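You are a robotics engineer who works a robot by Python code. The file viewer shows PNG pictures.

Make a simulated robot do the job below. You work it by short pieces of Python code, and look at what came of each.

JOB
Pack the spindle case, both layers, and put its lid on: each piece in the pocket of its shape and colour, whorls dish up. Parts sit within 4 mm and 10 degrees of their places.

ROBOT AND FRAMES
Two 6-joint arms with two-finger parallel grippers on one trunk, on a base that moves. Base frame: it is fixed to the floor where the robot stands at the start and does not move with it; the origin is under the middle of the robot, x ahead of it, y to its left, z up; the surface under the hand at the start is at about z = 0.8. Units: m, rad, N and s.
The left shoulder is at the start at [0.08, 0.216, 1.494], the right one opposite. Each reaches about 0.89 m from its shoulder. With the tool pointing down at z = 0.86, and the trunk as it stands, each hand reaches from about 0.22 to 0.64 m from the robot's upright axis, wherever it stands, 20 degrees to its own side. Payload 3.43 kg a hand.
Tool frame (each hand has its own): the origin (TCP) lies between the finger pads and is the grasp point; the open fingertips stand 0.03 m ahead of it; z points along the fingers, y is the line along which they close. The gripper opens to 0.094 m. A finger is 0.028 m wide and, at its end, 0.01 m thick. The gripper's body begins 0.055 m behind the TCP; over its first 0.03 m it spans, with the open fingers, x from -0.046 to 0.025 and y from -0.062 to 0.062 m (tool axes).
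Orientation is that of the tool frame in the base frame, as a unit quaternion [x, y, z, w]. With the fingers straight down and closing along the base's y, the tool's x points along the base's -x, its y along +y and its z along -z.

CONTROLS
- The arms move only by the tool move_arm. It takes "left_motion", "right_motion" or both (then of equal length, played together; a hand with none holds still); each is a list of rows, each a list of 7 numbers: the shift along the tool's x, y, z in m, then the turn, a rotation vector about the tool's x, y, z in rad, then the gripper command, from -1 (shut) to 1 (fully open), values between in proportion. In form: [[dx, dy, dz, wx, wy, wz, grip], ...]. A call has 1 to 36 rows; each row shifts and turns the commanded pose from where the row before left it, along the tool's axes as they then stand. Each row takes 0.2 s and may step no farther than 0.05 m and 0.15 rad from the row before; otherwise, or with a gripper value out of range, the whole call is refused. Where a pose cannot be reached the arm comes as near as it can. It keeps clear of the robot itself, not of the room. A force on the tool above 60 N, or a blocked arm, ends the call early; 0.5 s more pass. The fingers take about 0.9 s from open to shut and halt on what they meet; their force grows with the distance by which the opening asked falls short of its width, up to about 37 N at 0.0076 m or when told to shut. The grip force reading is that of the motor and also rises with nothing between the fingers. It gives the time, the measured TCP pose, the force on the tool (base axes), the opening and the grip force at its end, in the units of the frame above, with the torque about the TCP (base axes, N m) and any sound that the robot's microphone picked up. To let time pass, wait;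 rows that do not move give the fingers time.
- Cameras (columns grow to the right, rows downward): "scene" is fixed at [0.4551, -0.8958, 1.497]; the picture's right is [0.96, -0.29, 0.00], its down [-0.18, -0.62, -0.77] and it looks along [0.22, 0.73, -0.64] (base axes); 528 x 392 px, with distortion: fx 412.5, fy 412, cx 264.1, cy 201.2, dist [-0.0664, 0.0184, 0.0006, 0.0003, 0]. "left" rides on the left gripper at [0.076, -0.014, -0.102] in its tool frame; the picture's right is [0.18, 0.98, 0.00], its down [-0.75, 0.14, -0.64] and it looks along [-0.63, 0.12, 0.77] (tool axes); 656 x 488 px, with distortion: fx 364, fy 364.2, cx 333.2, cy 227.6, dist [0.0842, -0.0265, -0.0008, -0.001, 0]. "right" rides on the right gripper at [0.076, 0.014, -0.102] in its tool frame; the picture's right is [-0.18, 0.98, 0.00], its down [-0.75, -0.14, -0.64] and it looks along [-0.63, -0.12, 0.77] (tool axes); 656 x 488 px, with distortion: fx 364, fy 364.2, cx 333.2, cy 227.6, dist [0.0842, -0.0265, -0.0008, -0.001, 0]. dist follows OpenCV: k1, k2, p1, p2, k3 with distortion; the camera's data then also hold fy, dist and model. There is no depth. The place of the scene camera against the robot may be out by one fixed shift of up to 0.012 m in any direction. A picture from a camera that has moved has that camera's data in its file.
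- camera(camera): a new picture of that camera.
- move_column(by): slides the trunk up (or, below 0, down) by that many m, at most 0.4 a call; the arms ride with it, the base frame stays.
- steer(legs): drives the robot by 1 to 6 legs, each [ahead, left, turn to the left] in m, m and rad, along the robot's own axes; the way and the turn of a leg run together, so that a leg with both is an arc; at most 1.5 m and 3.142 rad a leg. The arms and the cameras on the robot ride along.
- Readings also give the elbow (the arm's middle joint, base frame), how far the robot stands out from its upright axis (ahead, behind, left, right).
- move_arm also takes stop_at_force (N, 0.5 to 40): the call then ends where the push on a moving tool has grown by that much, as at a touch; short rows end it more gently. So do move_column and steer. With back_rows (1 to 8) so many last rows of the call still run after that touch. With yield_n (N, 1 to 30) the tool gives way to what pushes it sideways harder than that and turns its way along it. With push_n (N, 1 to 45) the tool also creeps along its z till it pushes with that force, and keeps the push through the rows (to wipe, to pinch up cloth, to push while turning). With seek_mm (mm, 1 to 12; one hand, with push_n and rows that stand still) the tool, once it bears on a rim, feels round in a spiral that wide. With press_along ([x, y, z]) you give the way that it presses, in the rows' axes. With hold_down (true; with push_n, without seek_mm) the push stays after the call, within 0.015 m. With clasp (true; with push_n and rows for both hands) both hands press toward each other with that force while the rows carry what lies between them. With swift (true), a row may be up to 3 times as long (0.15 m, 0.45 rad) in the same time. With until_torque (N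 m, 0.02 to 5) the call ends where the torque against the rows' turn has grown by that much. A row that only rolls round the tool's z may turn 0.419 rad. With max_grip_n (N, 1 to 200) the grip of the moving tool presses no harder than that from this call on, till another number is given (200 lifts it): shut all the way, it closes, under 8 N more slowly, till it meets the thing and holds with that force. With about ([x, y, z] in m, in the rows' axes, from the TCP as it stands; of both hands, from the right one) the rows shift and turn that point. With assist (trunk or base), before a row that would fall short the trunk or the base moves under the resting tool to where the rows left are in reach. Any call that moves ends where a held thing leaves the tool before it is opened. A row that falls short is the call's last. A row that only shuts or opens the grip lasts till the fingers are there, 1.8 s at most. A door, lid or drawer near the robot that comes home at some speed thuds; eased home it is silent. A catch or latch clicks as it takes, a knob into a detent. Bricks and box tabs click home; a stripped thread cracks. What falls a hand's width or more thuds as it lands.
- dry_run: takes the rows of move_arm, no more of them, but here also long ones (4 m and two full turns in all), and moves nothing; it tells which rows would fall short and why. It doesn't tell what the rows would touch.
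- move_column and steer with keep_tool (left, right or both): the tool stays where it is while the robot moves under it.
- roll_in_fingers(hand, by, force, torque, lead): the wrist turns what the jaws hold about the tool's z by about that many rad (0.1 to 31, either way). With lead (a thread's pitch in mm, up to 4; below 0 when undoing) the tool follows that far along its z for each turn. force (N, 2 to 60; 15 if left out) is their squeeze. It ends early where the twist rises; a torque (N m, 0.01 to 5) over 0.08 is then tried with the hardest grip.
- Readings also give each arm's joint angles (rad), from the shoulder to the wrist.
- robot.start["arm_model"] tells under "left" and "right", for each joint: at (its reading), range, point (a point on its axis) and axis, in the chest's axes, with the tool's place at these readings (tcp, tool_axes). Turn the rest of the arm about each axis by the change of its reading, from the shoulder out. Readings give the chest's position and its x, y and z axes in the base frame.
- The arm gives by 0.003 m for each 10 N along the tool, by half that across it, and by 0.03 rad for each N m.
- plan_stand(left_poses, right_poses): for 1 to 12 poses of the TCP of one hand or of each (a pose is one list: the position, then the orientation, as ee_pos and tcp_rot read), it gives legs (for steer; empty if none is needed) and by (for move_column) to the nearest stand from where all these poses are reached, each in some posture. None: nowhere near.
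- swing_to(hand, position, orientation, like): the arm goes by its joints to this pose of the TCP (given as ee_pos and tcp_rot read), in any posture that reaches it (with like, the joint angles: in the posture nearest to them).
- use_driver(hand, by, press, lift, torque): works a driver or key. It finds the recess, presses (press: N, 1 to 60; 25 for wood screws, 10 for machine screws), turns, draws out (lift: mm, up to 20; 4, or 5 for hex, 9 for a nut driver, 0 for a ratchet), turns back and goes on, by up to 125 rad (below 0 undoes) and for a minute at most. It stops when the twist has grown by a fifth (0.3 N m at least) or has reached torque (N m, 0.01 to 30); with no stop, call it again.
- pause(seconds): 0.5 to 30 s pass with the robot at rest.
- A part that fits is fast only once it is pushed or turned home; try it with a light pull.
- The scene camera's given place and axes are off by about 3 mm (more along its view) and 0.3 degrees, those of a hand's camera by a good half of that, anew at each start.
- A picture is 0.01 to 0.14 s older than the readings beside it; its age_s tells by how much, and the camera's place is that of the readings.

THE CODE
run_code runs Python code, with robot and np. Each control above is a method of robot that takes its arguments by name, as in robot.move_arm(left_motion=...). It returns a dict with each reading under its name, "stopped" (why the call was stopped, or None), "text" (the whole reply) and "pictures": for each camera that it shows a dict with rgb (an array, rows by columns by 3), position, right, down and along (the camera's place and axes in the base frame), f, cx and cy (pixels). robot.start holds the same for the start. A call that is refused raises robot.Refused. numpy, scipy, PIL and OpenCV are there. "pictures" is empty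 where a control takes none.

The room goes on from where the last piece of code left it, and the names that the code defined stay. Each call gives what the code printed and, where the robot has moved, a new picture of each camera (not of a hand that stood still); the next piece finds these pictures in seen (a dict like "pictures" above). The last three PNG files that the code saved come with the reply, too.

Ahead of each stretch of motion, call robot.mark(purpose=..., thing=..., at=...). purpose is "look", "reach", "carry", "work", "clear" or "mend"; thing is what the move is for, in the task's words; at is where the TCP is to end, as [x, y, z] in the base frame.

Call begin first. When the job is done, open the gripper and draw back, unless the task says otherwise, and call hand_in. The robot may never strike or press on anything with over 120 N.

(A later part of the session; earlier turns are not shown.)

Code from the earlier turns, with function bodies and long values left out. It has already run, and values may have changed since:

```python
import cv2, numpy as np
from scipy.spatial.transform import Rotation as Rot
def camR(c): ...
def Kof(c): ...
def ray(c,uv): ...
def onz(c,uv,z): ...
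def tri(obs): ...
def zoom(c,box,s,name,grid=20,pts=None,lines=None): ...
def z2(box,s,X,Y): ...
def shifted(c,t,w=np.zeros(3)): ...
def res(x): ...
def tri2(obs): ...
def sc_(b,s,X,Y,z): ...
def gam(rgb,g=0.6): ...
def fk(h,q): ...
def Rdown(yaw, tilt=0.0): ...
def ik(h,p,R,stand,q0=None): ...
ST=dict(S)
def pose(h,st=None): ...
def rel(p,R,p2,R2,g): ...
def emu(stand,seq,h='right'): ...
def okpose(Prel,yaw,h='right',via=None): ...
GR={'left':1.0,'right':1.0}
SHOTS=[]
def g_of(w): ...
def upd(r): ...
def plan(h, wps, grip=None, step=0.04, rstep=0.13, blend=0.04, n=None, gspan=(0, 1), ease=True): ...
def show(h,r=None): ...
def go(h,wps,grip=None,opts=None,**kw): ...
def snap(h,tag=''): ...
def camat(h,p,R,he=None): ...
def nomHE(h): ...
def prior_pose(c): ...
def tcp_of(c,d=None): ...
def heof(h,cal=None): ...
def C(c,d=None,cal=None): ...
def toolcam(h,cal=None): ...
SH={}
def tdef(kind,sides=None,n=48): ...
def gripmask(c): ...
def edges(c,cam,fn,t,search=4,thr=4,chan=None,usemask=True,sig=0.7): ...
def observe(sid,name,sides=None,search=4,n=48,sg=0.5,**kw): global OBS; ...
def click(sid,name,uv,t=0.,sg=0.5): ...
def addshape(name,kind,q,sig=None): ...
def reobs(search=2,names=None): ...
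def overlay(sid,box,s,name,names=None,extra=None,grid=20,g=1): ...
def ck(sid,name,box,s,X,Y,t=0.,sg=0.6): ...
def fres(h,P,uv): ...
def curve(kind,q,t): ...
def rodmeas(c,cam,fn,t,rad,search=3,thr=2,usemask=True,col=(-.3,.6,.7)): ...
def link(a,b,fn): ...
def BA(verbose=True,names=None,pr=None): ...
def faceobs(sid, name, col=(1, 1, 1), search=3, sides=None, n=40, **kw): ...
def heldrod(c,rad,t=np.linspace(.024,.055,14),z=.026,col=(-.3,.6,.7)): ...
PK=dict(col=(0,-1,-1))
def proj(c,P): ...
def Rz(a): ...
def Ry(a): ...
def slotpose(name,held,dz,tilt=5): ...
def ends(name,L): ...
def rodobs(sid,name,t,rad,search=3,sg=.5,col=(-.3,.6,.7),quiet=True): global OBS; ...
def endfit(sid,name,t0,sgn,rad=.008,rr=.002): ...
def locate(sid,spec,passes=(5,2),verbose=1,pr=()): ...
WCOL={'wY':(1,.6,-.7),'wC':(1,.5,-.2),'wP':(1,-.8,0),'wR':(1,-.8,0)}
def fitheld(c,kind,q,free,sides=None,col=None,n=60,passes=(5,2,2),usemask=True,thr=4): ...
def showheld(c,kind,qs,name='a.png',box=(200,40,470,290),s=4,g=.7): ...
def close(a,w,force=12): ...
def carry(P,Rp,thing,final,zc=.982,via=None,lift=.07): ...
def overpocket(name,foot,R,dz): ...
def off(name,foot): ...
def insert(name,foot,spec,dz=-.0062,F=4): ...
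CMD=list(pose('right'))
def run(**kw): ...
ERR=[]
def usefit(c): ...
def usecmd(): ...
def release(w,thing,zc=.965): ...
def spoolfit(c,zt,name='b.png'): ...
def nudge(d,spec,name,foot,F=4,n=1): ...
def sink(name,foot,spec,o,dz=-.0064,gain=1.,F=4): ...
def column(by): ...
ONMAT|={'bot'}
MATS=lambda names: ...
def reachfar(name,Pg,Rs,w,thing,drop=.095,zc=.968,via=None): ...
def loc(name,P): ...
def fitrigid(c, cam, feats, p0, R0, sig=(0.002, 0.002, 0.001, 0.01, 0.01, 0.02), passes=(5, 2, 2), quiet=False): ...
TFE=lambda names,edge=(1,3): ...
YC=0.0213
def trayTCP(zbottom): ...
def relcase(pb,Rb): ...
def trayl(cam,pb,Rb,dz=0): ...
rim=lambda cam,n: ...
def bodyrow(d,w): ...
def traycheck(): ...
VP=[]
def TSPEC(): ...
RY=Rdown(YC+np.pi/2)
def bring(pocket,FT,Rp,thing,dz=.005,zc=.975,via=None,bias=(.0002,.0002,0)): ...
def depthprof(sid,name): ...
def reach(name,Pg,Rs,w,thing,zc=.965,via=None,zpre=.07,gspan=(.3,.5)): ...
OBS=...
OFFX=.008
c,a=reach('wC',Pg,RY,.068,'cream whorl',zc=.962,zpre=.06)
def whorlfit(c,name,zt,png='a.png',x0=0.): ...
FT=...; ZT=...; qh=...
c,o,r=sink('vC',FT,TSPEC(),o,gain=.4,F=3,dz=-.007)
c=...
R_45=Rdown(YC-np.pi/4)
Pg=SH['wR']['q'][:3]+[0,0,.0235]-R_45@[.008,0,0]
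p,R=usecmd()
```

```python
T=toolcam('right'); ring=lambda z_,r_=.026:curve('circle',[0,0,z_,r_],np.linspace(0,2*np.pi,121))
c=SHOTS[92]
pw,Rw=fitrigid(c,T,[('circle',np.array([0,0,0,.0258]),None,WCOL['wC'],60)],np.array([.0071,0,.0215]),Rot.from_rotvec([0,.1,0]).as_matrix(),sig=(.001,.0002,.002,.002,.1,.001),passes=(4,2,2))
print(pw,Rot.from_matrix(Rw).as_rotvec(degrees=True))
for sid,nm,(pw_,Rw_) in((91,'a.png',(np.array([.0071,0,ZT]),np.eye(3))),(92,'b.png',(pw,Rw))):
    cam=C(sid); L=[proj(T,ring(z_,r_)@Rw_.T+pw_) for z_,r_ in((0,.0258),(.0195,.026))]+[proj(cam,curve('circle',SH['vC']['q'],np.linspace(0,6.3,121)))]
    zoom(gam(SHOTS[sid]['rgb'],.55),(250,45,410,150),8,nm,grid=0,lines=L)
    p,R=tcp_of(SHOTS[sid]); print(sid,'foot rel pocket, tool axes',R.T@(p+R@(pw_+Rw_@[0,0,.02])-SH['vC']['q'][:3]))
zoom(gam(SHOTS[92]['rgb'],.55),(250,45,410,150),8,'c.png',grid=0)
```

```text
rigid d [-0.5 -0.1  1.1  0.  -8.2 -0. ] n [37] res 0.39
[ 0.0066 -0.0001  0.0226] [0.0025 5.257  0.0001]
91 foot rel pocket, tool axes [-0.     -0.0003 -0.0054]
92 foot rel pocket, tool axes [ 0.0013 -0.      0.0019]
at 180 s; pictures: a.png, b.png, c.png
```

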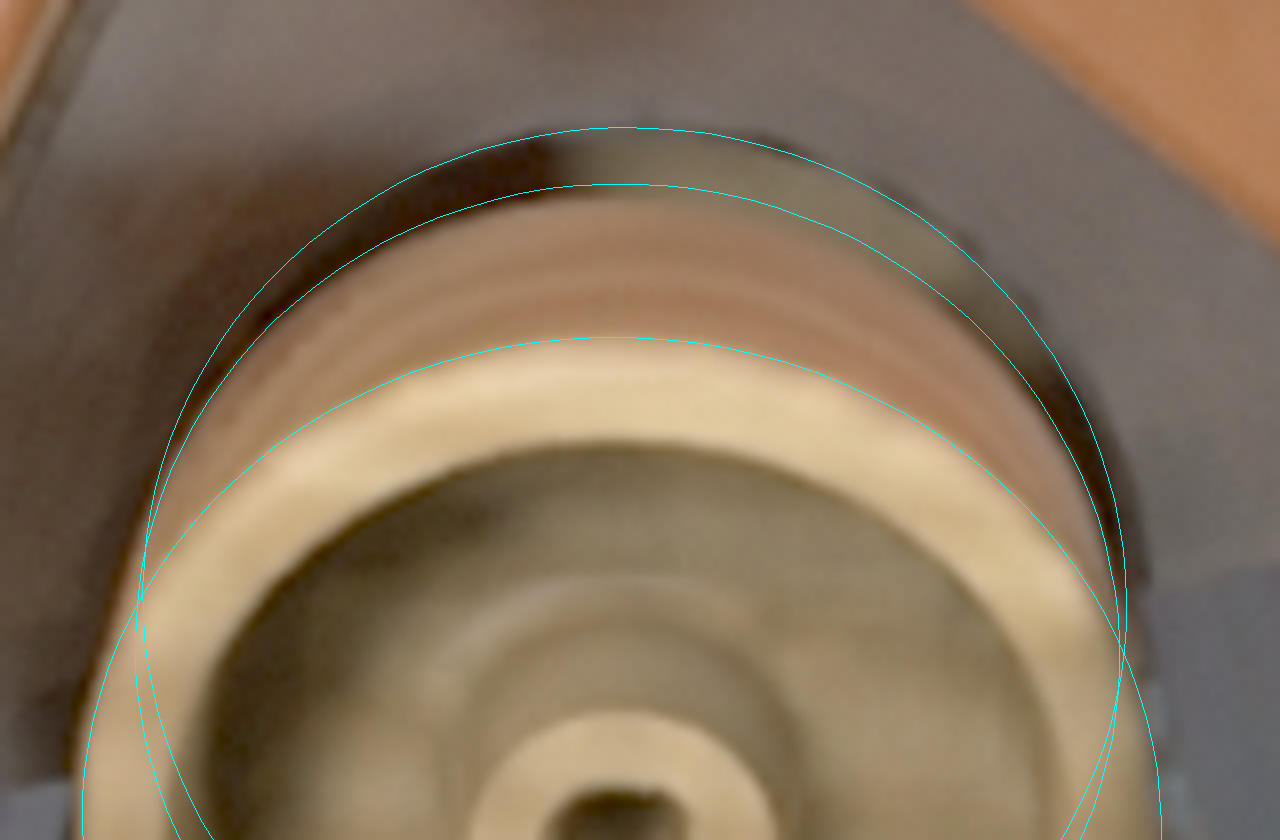

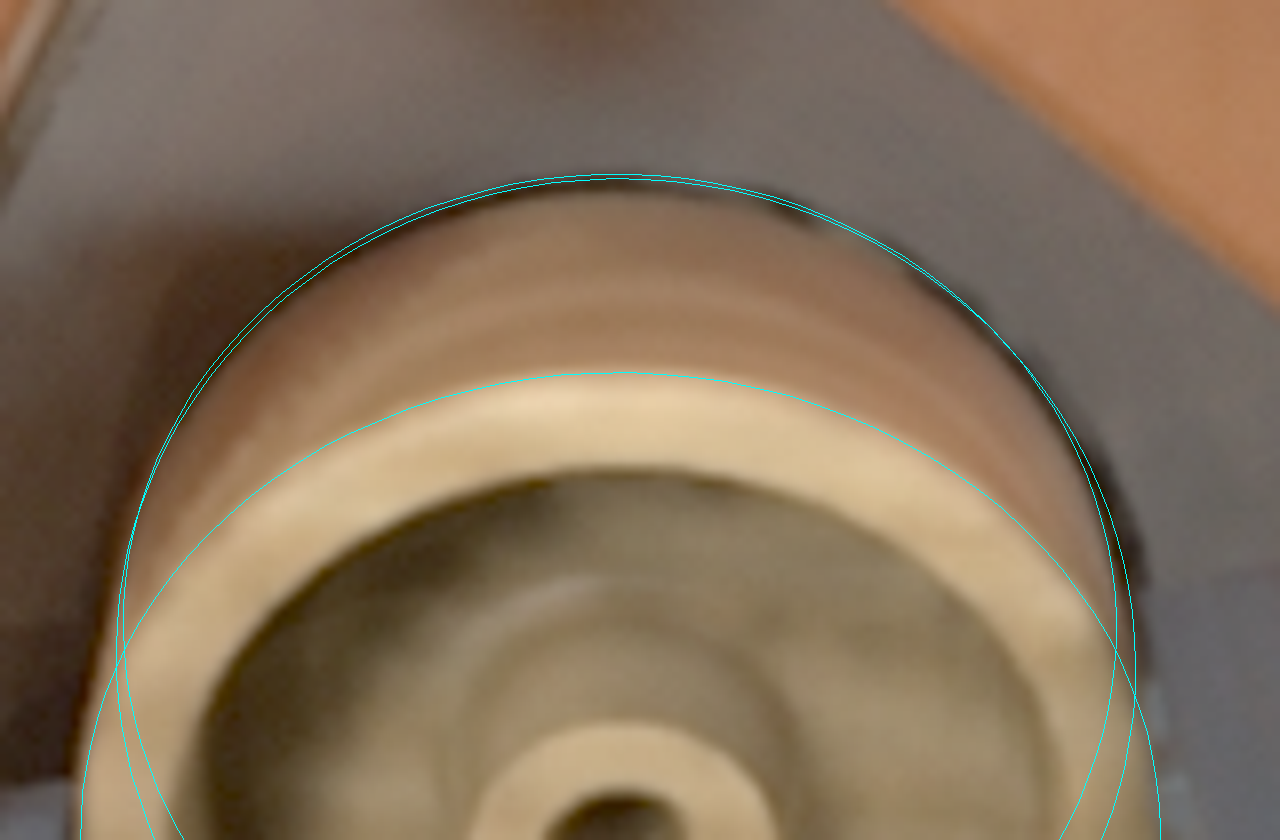

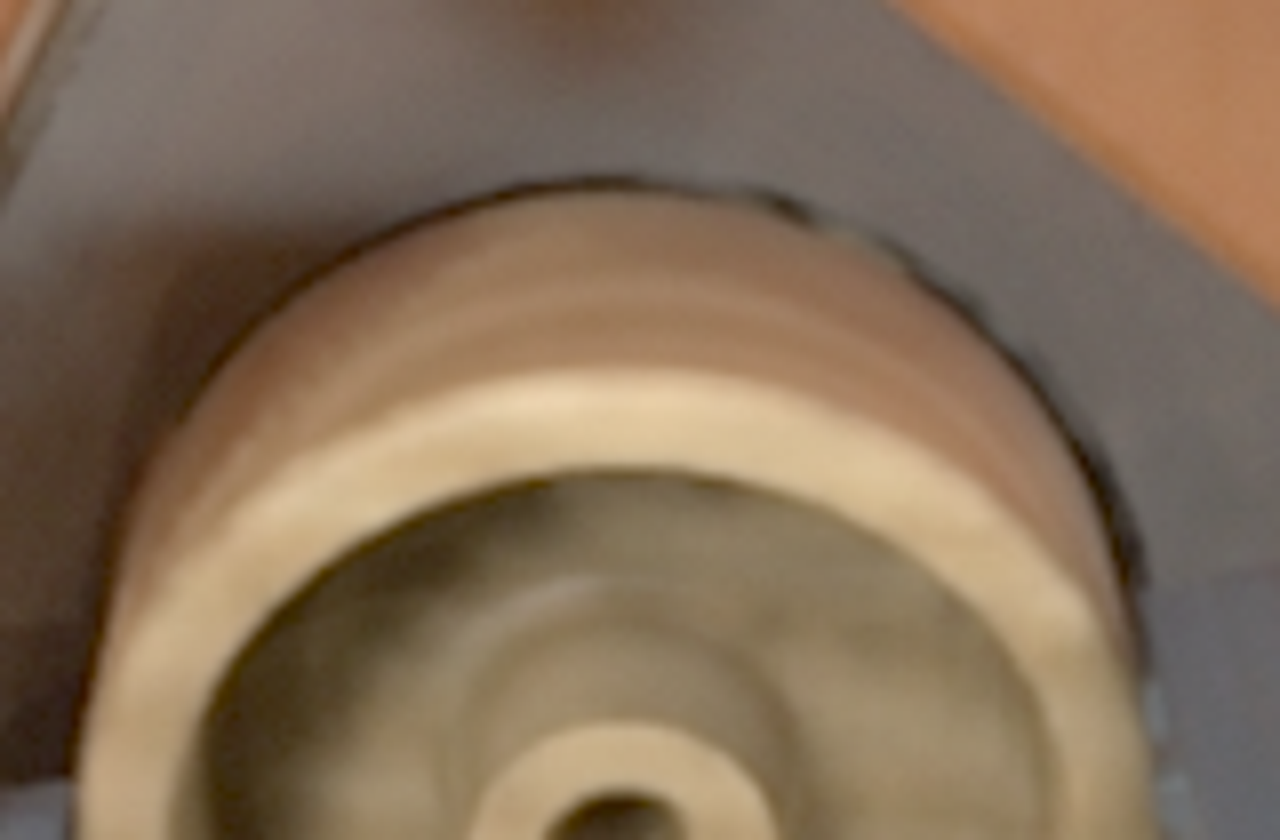

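```python
FT=list(pw+Rw@[0,0,.02]); g=GR['right']
r=run(right_motion=[[-.0014,.0005,0,0,0,0,g],[0,0,.002,0,0,0,g],[0,0,.0015,0,0,0,g]],stop_at_force=3)
c=snap('right','in vC'); locate(c['id'],TSPEC(),verbose=0); p,R=usefit(c)
pw,Rw=fitrigid(c,T,[('circle',np.array([0,0,0,.0258]),None,WCOL['wC'],60)],pw,Rw,sig=(.001,.0002,.002,.002,.1,.001),passes=(4,2,2)); print(pw,Rot.from_matrix(Rw).as_rotvec(degrees=True))
print('foot rel pocket, tool axes',R.T@(p+R@(pw+Rw@[0,0,.02])-SH['vC']['q'][:3]))
zoom(gam(c['rgb'],.55),(240,45,420,225),5,'c.png',grid=0)
```

```text
right t=180.6 p [ 0.5978 -0.1586  0.9106] ypr [46.41  0.    0.  ] w 0.0509 gf 13.5 F [0.3, -0.1, 0.5] chest z 1.4578 stopped: None
   true-cmd [mm,mrad] [-0.9  0.6 -0.2  1.8  0.7  5. ]
   rigid d [-0.1 -0.1  0.3  0.  -6.  -0. ] n [37] res 0.32
[ 0.0065 -0.0001  0.0228] [0.0041 4.9155 0.0001]
foot rel pocket, tool axes [-0.0003  0.0009  0.0053]
at 181 s; pictures: scene, right, c.png
```

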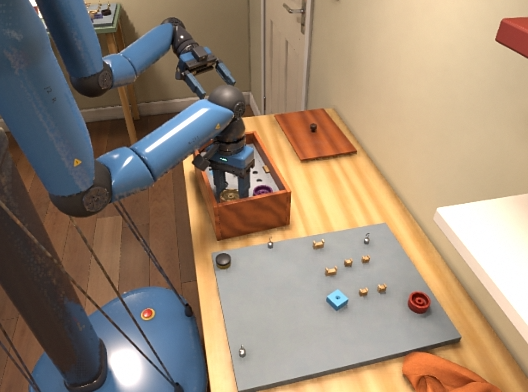

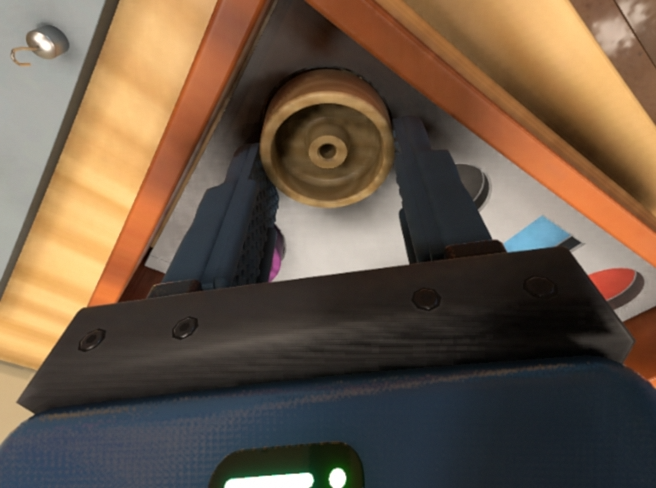

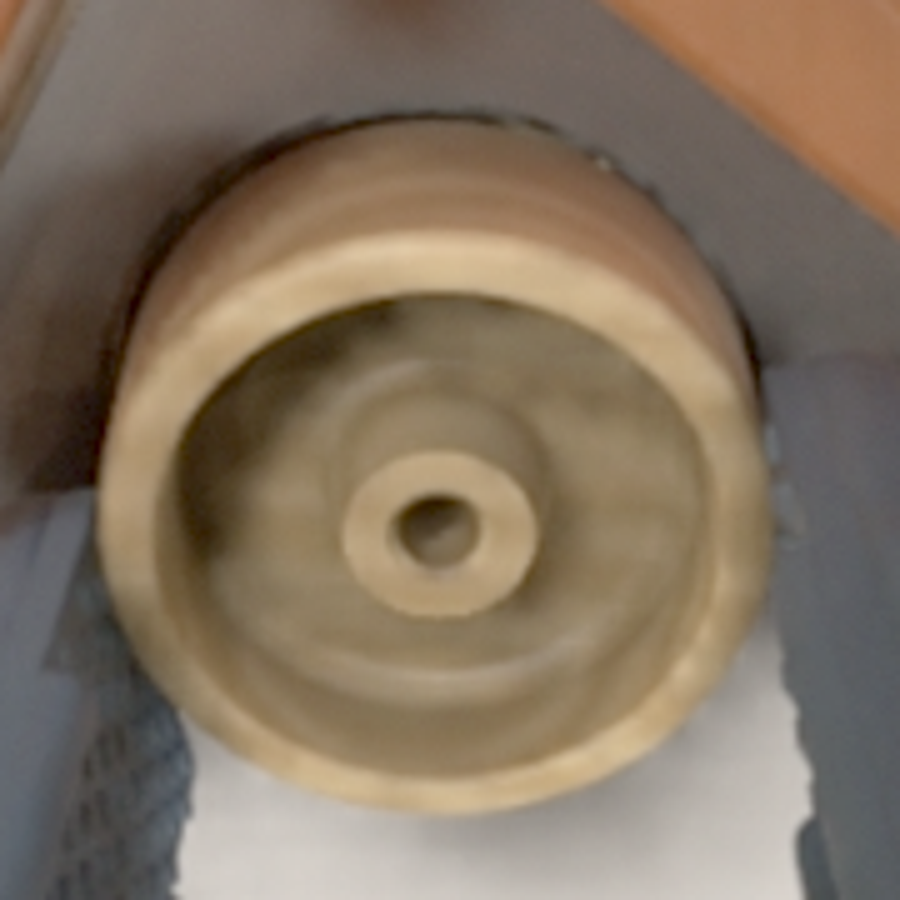

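```python
c=release(.0555,'cream whorl',zc=.96); locate(c['id'],TSPEC(),verbose=0); p,R=usefit(c)
pw,Rw=fitrigid(c,T,[('circle',np.array([0,0,0,.0258]),None,WCOL['wC'],60)],np.array([.0075,0,.025]),np.eye(3),sig=(.002,.002,.003,.03,.1,.001),passes=(4,2,2)); print(pw,Rot.from_matrix(Rw).as_rotvec(degrees=True))
print('top centre rel pocket',p+R@pw-SH['vC']['q'][:3])
zoom(gam(c['rgb'],.55),(240,45,420,225),5,'c.png',grid=0)
```

```text
right t=181.3 p [ 0.5979 -0.1586  0.9103] ypr [46.41  0.    0.  ] w 0.055 gf 0.0 F [-0.3, -0.8, 0.2] chest z 1.4578 stopped: None
   true-cmd [mm,mrad] [-0.8  0.6 -0.6  1.6  1.   4.4]
   rigid d [ 0.5 -0.2  0.2  3.3 15.6 -0. ] n [50] res 0.24
[ 0.008  -0.0002  0.0252] [ 0.1908  0.8936 -0.    ]
top centre rel pocket [-0.0002  0.0011  0.0119]
at 181 s; pictures: scene, right, c.png
```

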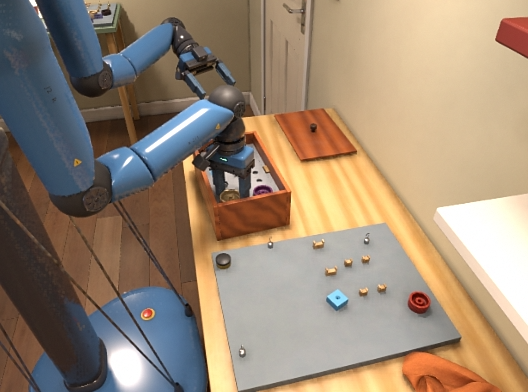

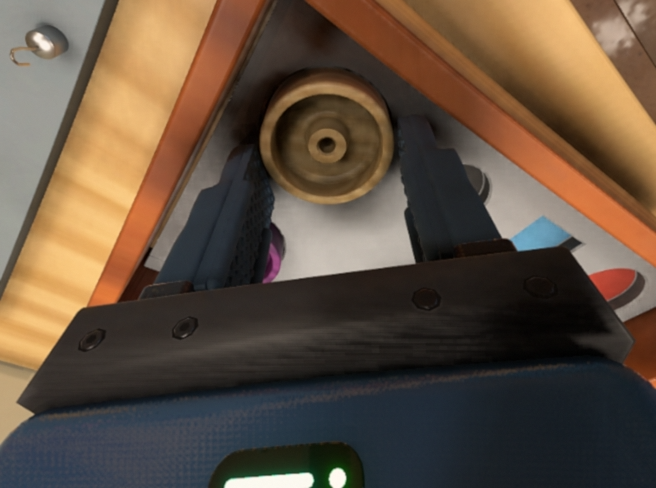

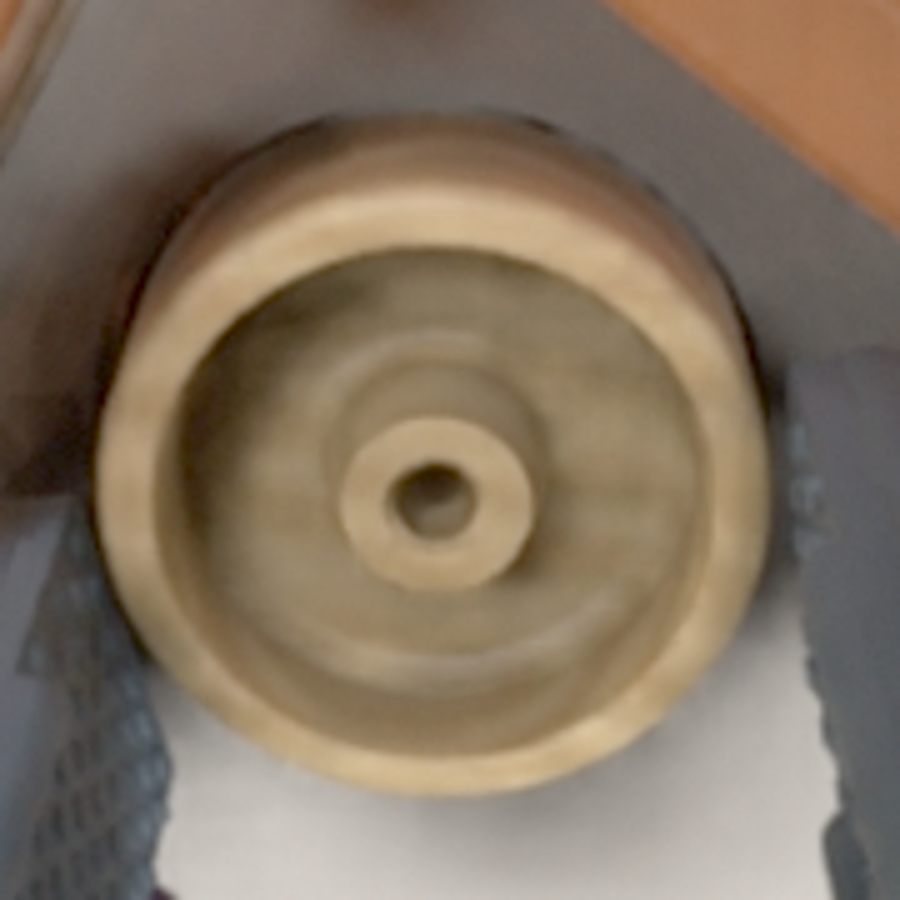

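```python
Pg=SH['wR']['q'][:3]+[0,0,.0238]-R_45@[OFFX,0,0]-[.001,0,0]
c,a=reachfar('wR',Pg,R_45,.056,'red whorl',drop=.112)
if a is not None and np.hypot(a[0]-OFFX,a[1])<.004 and .020<a[2]<.026:
    c=close((a-[OFFX+.0005,0,0])*[.6,.6,1],.040,force=15); ZT=a[2]; qh=whorlfit(c,'wR',ZT,x0=OFFX); ONMAT.discard('wR')
    if .037<ST['right_width']<.041:
        FT=[qh[0],0,ZT+.02]
        robot.mark(purpose='carry',thing='red whorl',at=[float(v) for v in overpocket('vR',FT,R_45,-.007)])
        column(1.458-ST['chest position'][2])
        c,o=bring('vR',FT,R_45,'red whorl',via=[],bias=(0,.0002,0),dz=.005)
        qh2=whorlfit(c,'wR',ZT,'c.png',x0=qh[0]); overlay(c['id'],(0,0,656,330),2,'b.png',names=VP+['rimI'],g=.7)
```

```text
right t=185.0 p [ 0.8864 -0.525   0.9722] ypr [-43.69   0.23   0.28] w 0.0562 gf 0.1 F [0.7, 0.3, 0.1] chest z 1.4578 stopped: None
shot 95 tcp [ 0.8868 -0.5239  0.9715] d [-0.07  0.33 -0.64  0.37 -0.19 -0.43] sd [0.33 0.36 0.56 1.16 1.14 1.09] [('mat', 46, 0.09), ('wR', 40, 0.24)]
   true-cmd [mm,mrad] [-0.3 -0.4 -0.7  7.6 -1.5  0.3]
right t=186.9 p [ 0.8863 -0.5249  0.8605] ypr [-43.69   0.19   0.17] w 0.0562 gf 0.1 F [-0.5, 0.2, 0.2] chest z 1.3457 stopped: None
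shot 96 tcp [ 0.8868 -0.5241  0.8599] d [-0.22  0.48 -0.37  0.36 -0.2  -0.42] sd [0.28 0.31 0.34 1.12 1.11 1.03] [('mat', 30, 0.15), ('wR', 36, 0.13)]
   true-cmd [mm,mrad] [-0.2 -0.6 -1.   5.7 -0.6  2.3]
wR in tool [0.0074 0.0012 0.0235]
right t=188.5 p [ 0.8879 -0.5228  0.8597] ypr [-43.69   0.19   0.17] w 0.039 gf 13.5 F [0.0, -0.8, 0.6] chest z 1.3457 stopped: None
held [ 0.0064 -0.0003  0.0235  0.0199] n 42 res 0.44
right t=190.4 p [ 0.8864 -0.5232  0.9709] ypr [-43.69   0.19   0.17] w 0.039 gf 14.0 F [0.5, 1.6, 1.1] chest z 1.4587 stopped: None
right t=194.6 p [0.5807 0.0144 0.9203] ypr [-43.69   0.19   0.17] w 0.039 gf 13.4 F [-0.1, 1.1, -1.0] chest z 1.4587 stopped: None
shot 98 tcp [0.5815 0.0135 0.9198] d [ 0.45 -0.45 -0.66 -0.03  0.17  0.73] sd [0.19 0.21 0.44 1.19 1.17 0.87] [('vS', 13, 0.02), ('rimI', 51, 0.18), ('rimO', 71, 0.78)]
   true-cmd [mm,mrad] [-5.3 -2.  -1.4  4.9  0.5  3.2]
foot rel. pocket [-5.3 -2.   3.6]
held [ 0.0067 -0.0005  0.0235  0.0199] n 31 res 0.33
at 195 s; pictures: scene, right, a.png, c.png, b.png
```

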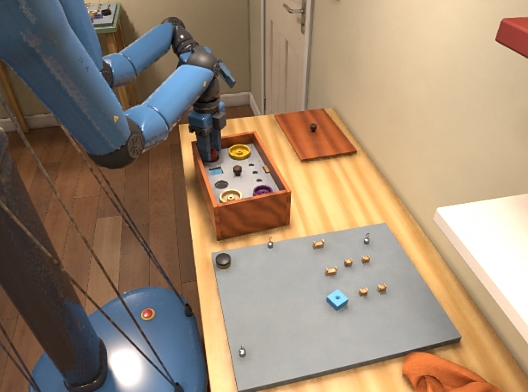

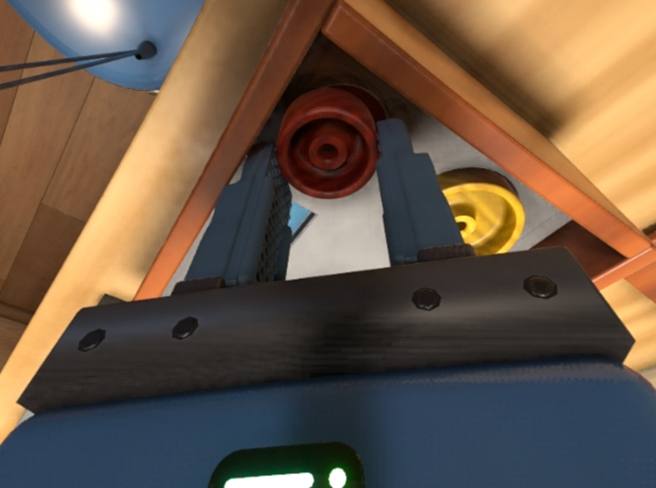

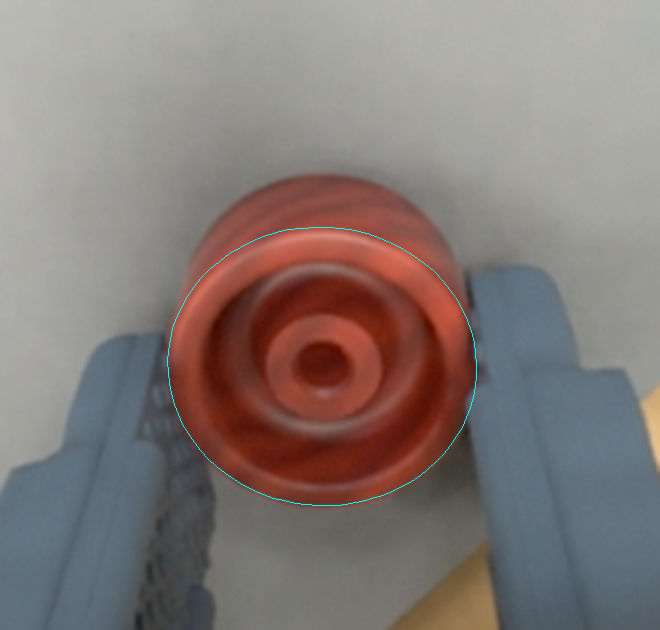

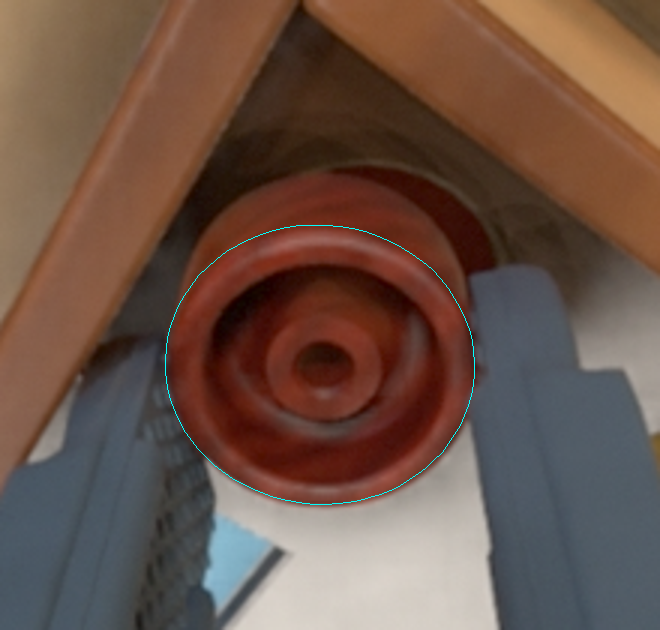

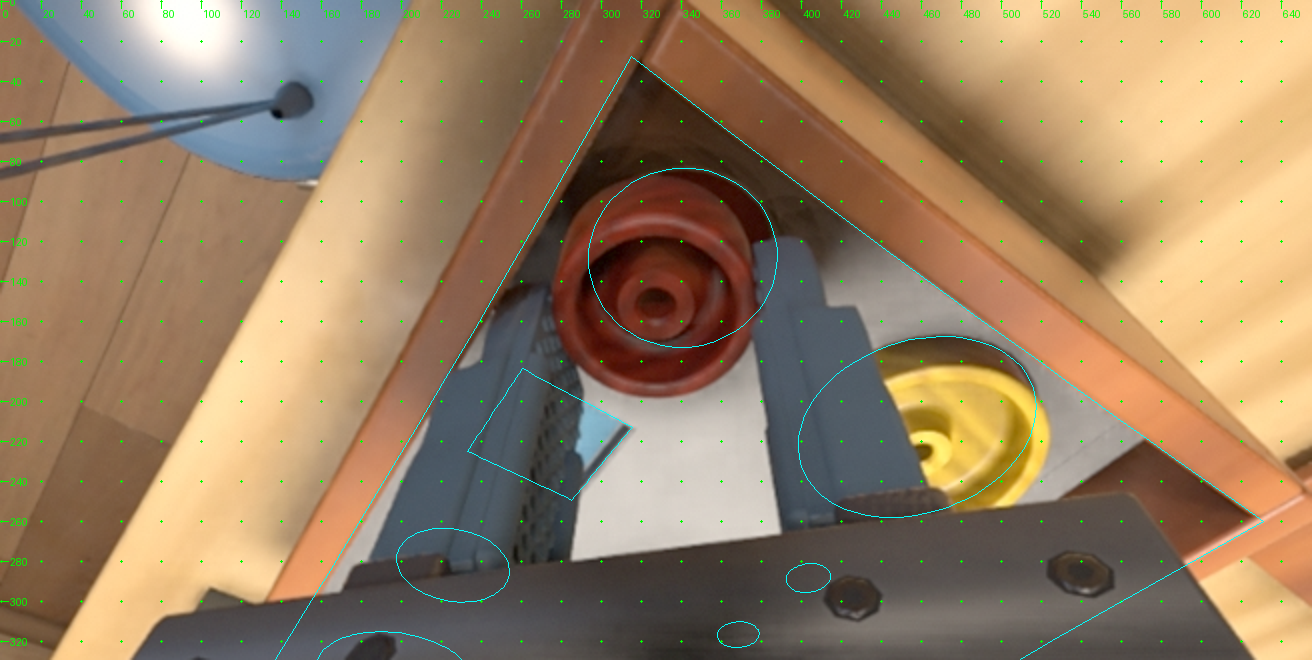

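```python
import inspect
from PIL import Image
cs=snap('scene','chk'); cl=snap('left','chk'); c=snap('right','chk')
Image.fromarray(cs['rgb']).resize((1056,784),Image.LANCZOS).save('/tmp/a.png')
Image.fromarray(c['rgb']).resize((1312,976),Image.LANCZOS).save('/tmp/b.png')
Image.fromarray(cl['rgb']).save('/tmp/c.png')
r=robot.dry_run(right_motion=[[0,0,0,0,0,0,-1]]); print(r['text'])
print([(t,(e*1e3).round(1)) for t,e in ERR[-14:]])
```

```text
every row is in reach
[('at wY', array([ 1.3, -1.1, -0.6, -2.2,  4.7,  8.3])), ('pre vY', array([-0.6, -0.2,  0.5, -1.3,  5.1, -0.6])), ('in vY', array([-1.3,  0.6,  0. , -0.8,  4.1, -0.2])), ('at wP', array([-0.3,  0.5, -0.3, -0.1,  0.8,  0.1])), ('pre vP', array([-1.4, -0. ,  0.1, -0.4,  4. , -0.8])), ('in vP', array([-0.9,  0.5,  0.5, -0.1,  3.9, -0.1])), ('at wC', array([ 0.5,  1. , -0.8,  2.6,  8.3,  0.9])), ('pre vC', array([-0.4, -0. ,  0.2,  3.1,  1.9,  4. ])), ('in vC', array([-0.6,  0.2, -0.6,  1.9,  0.1,  5.5])), ('in vC', array([-0.9,  0.6, -0.2,  1.8,  0.7,  5. ])), ('released', array([-0.8,  0.6, -0.6,  1.6,  1. ,  4.4])), ('over wR', array([-0.3, -0.4, -0.7,  7.6, -1.5,  0.3])), ('at wR', array([-0.2, -0.6, -1. ,  5.7, -0.6,  2.3])), ('pre vR', array([-5.3, -2. , -1.4,  4.9,  0.5,  3.2]))]
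at 195 s; pictures: scene, a.png, b.png, c.png
```

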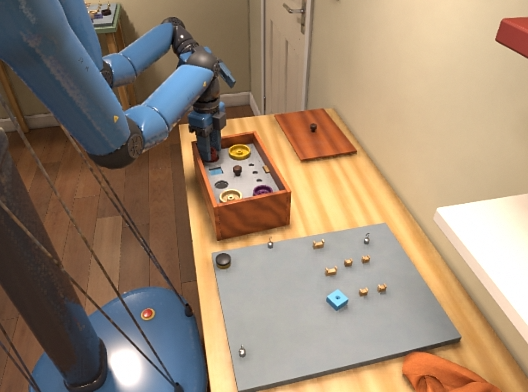

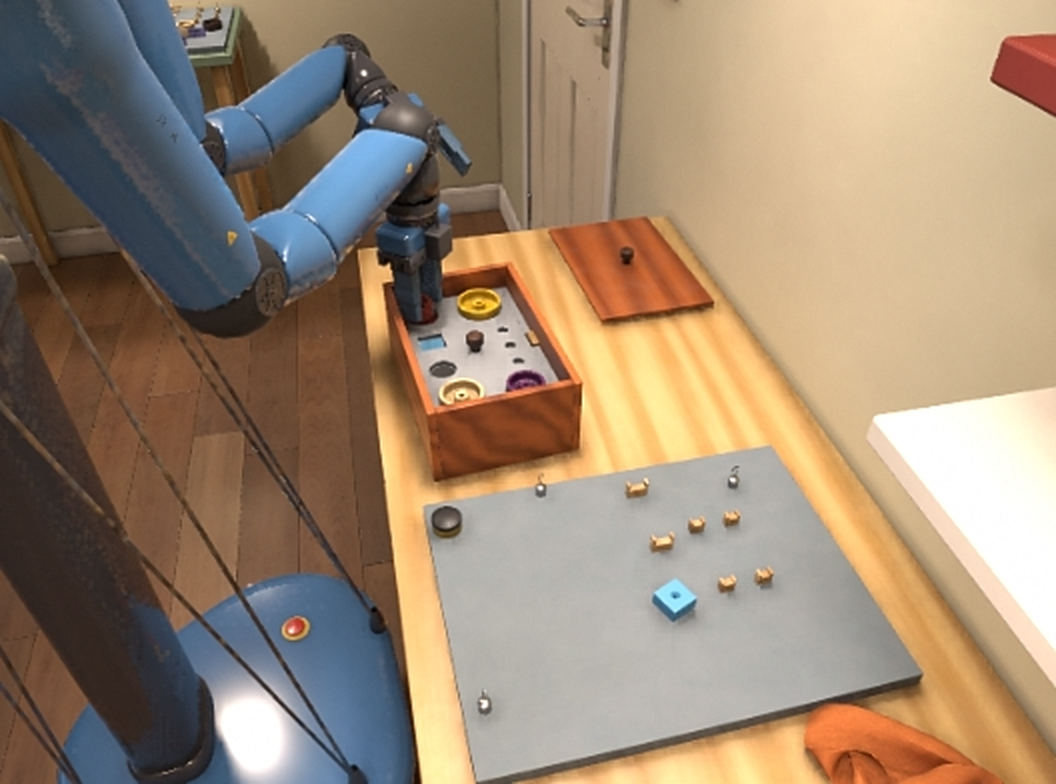

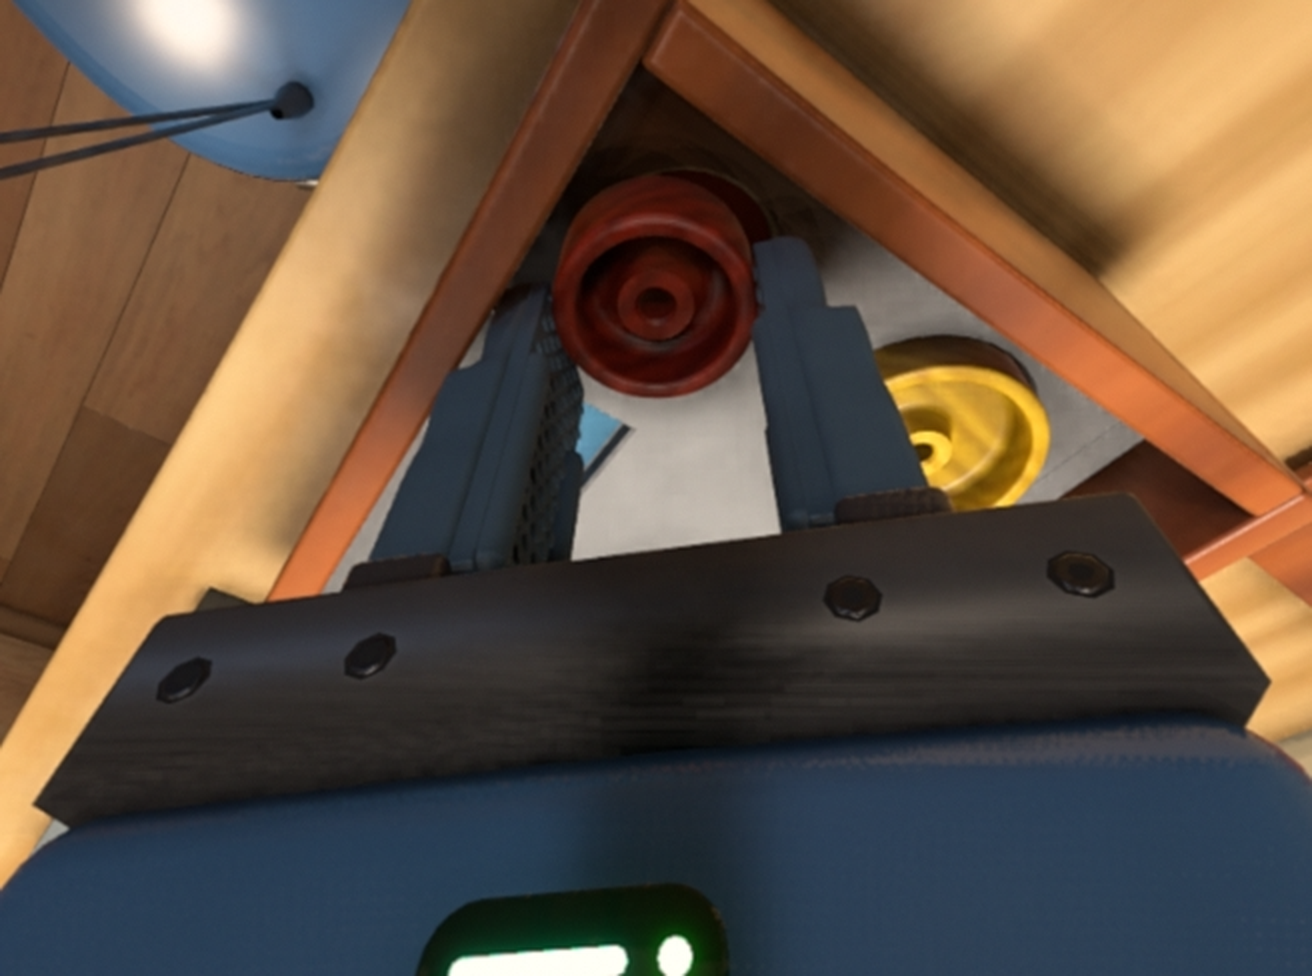

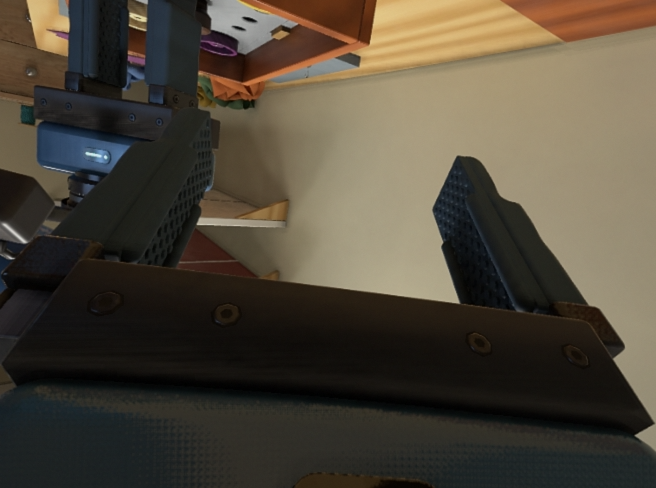

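```python
print(SHOTS[98]['tcp'][0], tcp_of(SHOTS[98])[0], o)
CMD[0]=tcp_of(SHOTS[98])[0]+np.array([.0005,0,0.])
robot.mark(purpose='carry',thing='red whorl',at=[float(v) for v in overpocket('vR',FT,R_45,-.007)])
c,o,r=nudge([-o[0]*.95,-o[1]*.95,-.0008],TSPEC(),'vR',FT,F=3)
overlay(c['id'],(200,30,460,230),4,'/tmp/a.png',names=['vR','rimI'],g=.7)
```

```text
[0.5807 0.0144 0.9203] [0.5815 0.0135 0.9198] [-0.0053 -0.002   0.0036]
right t=195.3 p [0.5862 0.0159 0.921 ] ypr [-43.69   0.19   0.17] w 0.039 gf 14.0 F [-0.1, -0.3, -0.1] chest z 1.4587 stopped: None
   true-cmd [mm,mrad] [ 0.3 -0.2  1.3  5.4 -0.1  2. ]
   foot rel. pocket [ 0.6 -0.2  4. ]
at 195 s; pictures: scene, right, a.png
```

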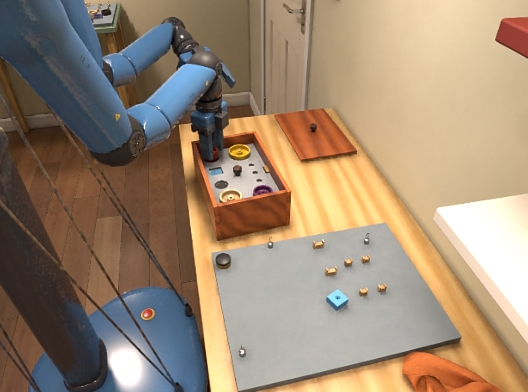

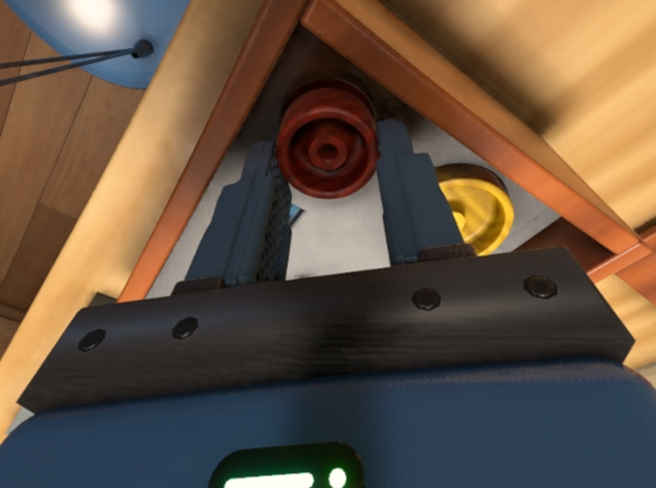

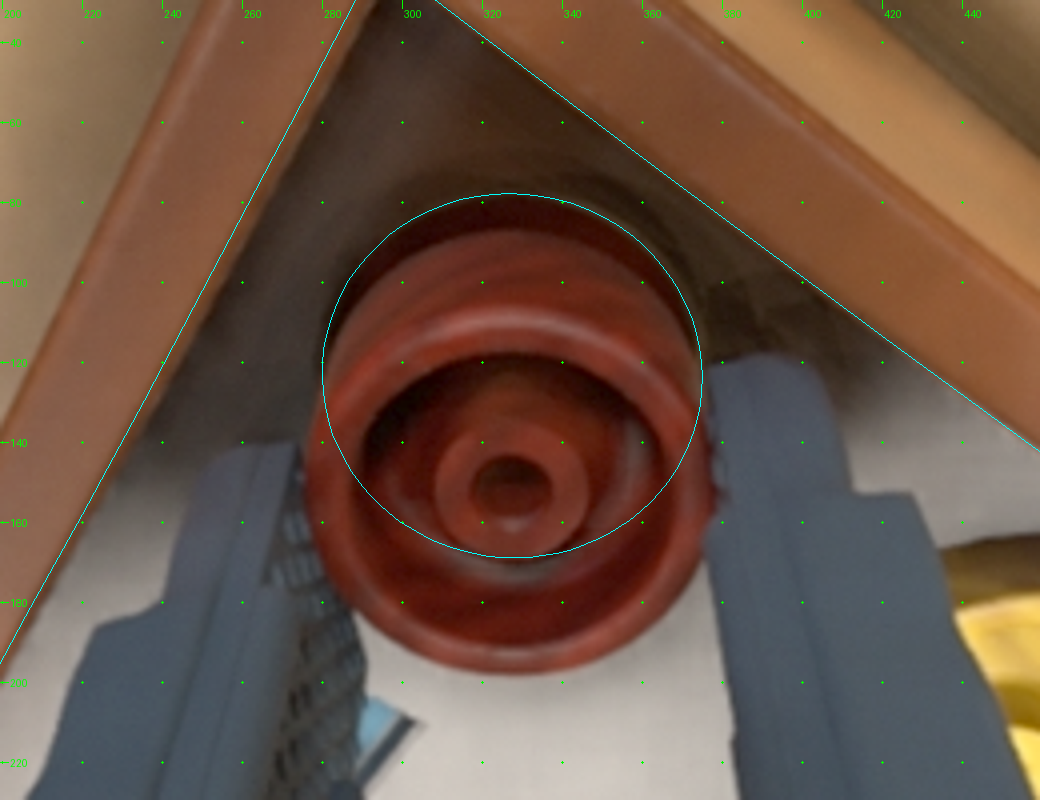

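```python
c,o,r=sink('vR',FT,TSPEC(),o,gain=.5,F=3,dz=-.007)
overlay(c['id'],(200,30,460,230),4,'/tmp/a.png',names=['vR','rimI'],g=.7)
```

```text
right t=196.3 p [0.5871 0.0161 0.9102] ypr [-43.69   0.19   0.17] w 0.039 gf 14.0 F [-1.0, 0.1, -0.3] chest z 1.4587 stopped: None
   true-cmd [mm,mrad] [ 1.   0.1  1.4  6.  -0.1  3.1]
   foot rel. pocket [ 1.   0.1 -6.9]
at 196 s; pictures: scene, right, a.png
```

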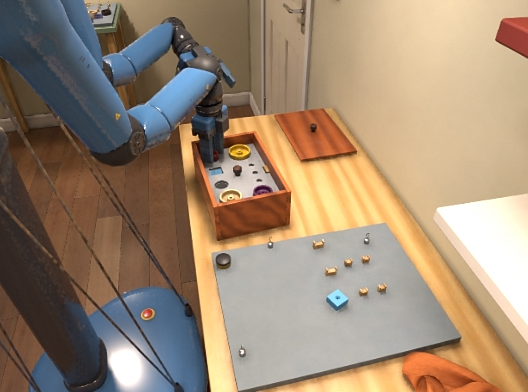

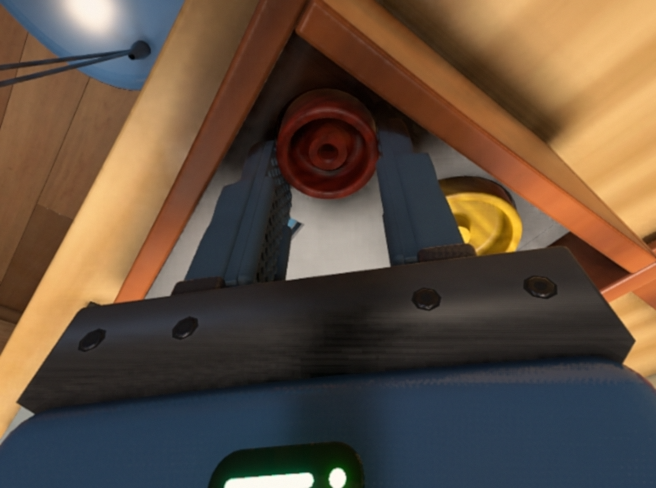

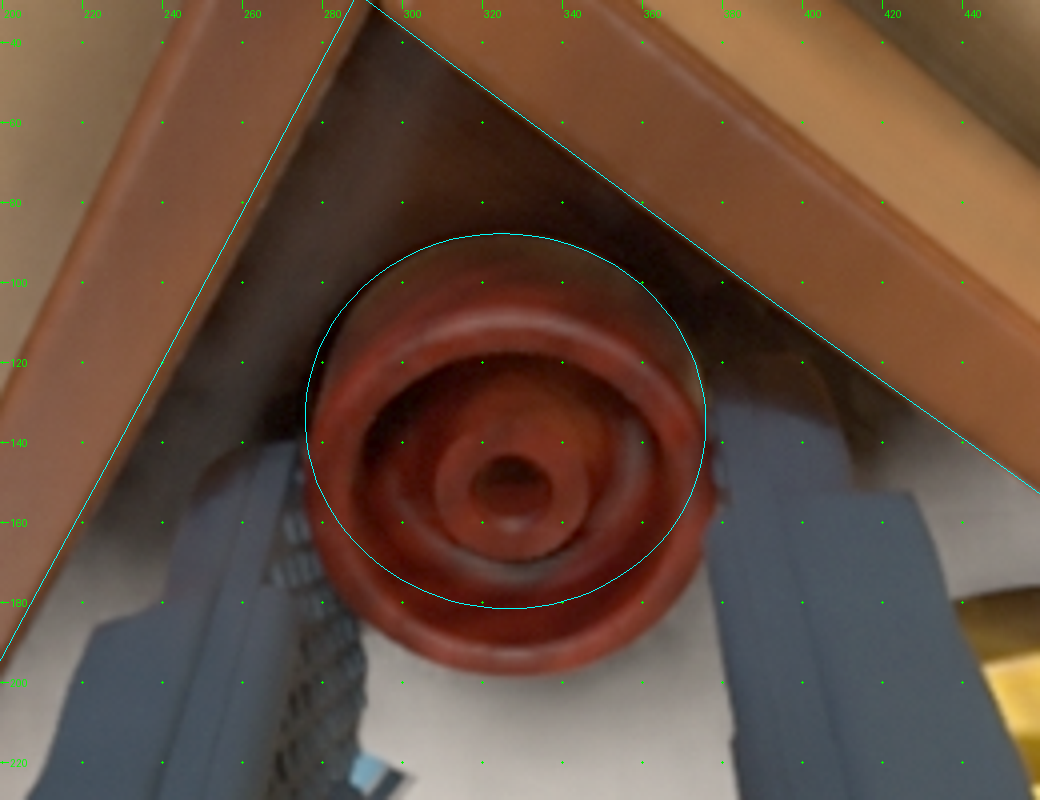

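```python
c=release(.0435,'red whorl',zc=.96)
overlay(c['id'],(200,30,460,230),4,'/tmp/a.png',names=['vR'],g=.7)
def views(P,maxd=.6):
    out=[]
    for s in SHOTS:
        cam=C(s['id']); d=np.array(P)-np.array(cam['position'])
        if d@np.array(cam['along'])<=0.02: continue
        u=proj(cam,np.array([P]))[0]; H,W=s['rgb'].shape[:2]
        if 5<u[0]<W-5 and 5<u[1]<H-5 and np.linalg.norm(d)<maxd and (s['hand']!='right' or u[1]<300): out.append((s['id'],s['hand'],s['tag'],u.round(0).tolist(),round(float(np.linalg.norm(d)),3)))
    return out
for n,P in dict(tin=[.54,-.30,.83],h1=[.527,-.52,.83],h2=[.652,-.282,.83],h3=[.865,-.332,.83],lid=[.93,.16,.83]).items():
    print(n); 
    for v in views(P): print('   ',v)
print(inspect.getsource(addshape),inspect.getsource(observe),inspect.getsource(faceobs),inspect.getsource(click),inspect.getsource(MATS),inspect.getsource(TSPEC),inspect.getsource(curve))
```

```text
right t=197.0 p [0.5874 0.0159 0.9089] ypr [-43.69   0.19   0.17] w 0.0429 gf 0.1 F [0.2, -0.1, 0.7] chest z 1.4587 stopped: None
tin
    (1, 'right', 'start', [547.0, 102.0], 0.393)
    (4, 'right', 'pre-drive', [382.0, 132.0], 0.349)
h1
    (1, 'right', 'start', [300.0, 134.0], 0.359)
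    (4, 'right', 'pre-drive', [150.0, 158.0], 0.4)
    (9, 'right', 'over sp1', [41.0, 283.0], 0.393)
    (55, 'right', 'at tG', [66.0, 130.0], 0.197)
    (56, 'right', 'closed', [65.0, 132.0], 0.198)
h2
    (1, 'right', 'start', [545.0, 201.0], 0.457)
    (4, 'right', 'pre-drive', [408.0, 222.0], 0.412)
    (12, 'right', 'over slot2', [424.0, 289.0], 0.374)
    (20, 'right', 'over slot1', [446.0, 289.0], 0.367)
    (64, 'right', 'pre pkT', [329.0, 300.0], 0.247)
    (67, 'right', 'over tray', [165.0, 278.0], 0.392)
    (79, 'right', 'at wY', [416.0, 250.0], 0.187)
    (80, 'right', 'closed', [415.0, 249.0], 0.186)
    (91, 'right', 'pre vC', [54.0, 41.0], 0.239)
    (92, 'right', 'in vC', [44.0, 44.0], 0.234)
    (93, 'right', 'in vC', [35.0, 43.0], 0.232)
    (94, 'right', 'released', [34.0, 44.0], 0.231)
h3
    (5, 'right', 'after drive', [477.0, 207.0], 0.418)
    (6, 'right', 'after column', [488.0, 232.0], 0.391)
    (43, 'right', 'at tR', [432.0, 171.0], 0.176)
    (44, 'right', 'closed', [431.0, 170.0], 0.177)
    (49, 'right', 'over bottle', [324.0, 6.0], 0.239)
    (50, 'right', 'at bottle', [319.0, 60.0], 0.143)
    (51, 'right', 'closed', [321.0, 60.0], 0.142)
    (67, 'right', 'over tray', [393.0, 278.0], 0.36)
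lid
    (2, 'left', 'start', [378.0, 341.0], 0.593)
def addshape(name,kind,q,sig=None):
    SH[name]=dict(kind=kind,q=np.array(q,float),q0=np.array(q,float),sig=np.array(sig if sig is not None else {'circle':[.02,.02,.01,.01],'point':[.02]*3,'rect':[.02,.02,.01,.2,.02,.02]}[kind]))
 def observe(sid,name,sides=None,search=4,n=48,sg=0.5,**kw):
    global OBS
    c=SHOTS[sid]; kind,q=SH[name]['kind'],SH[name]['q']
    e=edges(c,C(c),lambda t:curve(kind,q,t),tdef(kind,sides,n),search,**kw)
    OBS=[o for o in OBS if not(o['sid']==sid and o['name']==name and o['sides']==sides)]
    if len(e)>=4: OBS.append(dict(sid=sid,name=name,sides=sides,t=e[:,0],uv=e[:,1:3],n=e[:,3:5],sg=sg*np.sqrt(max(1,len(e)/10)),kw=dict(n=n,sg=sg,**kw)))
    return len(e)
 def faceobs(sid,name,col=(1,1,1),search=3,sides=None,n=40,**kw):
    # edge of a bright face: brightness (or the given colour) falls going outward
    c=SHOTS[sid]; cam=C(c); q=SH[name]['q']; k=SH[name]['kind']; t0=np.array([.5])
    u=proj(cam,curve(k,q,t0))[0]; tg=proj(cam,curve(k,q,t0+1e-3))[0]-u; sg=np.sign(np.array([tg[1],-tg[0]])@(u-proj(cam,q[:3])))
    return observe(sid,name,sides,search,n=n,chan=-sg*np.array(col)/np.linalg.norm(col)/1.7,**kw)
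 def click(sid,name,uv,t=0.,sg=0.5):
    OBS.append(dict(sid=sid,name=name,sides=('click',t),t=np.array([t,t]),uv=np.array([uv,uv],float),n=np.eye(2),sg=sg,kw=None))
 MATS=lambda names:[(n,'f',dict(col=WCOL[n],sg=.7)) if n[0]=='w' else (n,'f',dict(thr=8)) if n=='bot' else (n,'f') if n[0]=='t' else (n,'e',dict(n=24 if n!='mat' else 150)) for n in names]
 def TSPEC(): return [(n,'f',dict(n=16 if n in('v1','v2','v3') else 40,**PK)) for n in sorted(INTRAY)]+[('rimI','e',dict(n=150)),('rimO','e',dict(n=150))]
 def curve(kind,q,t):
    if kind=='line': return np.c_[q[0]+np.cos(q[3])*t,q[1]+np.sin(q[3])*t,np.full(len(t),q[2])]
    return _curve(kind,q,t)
at 197 s; pictures: scene, right, a.png
```

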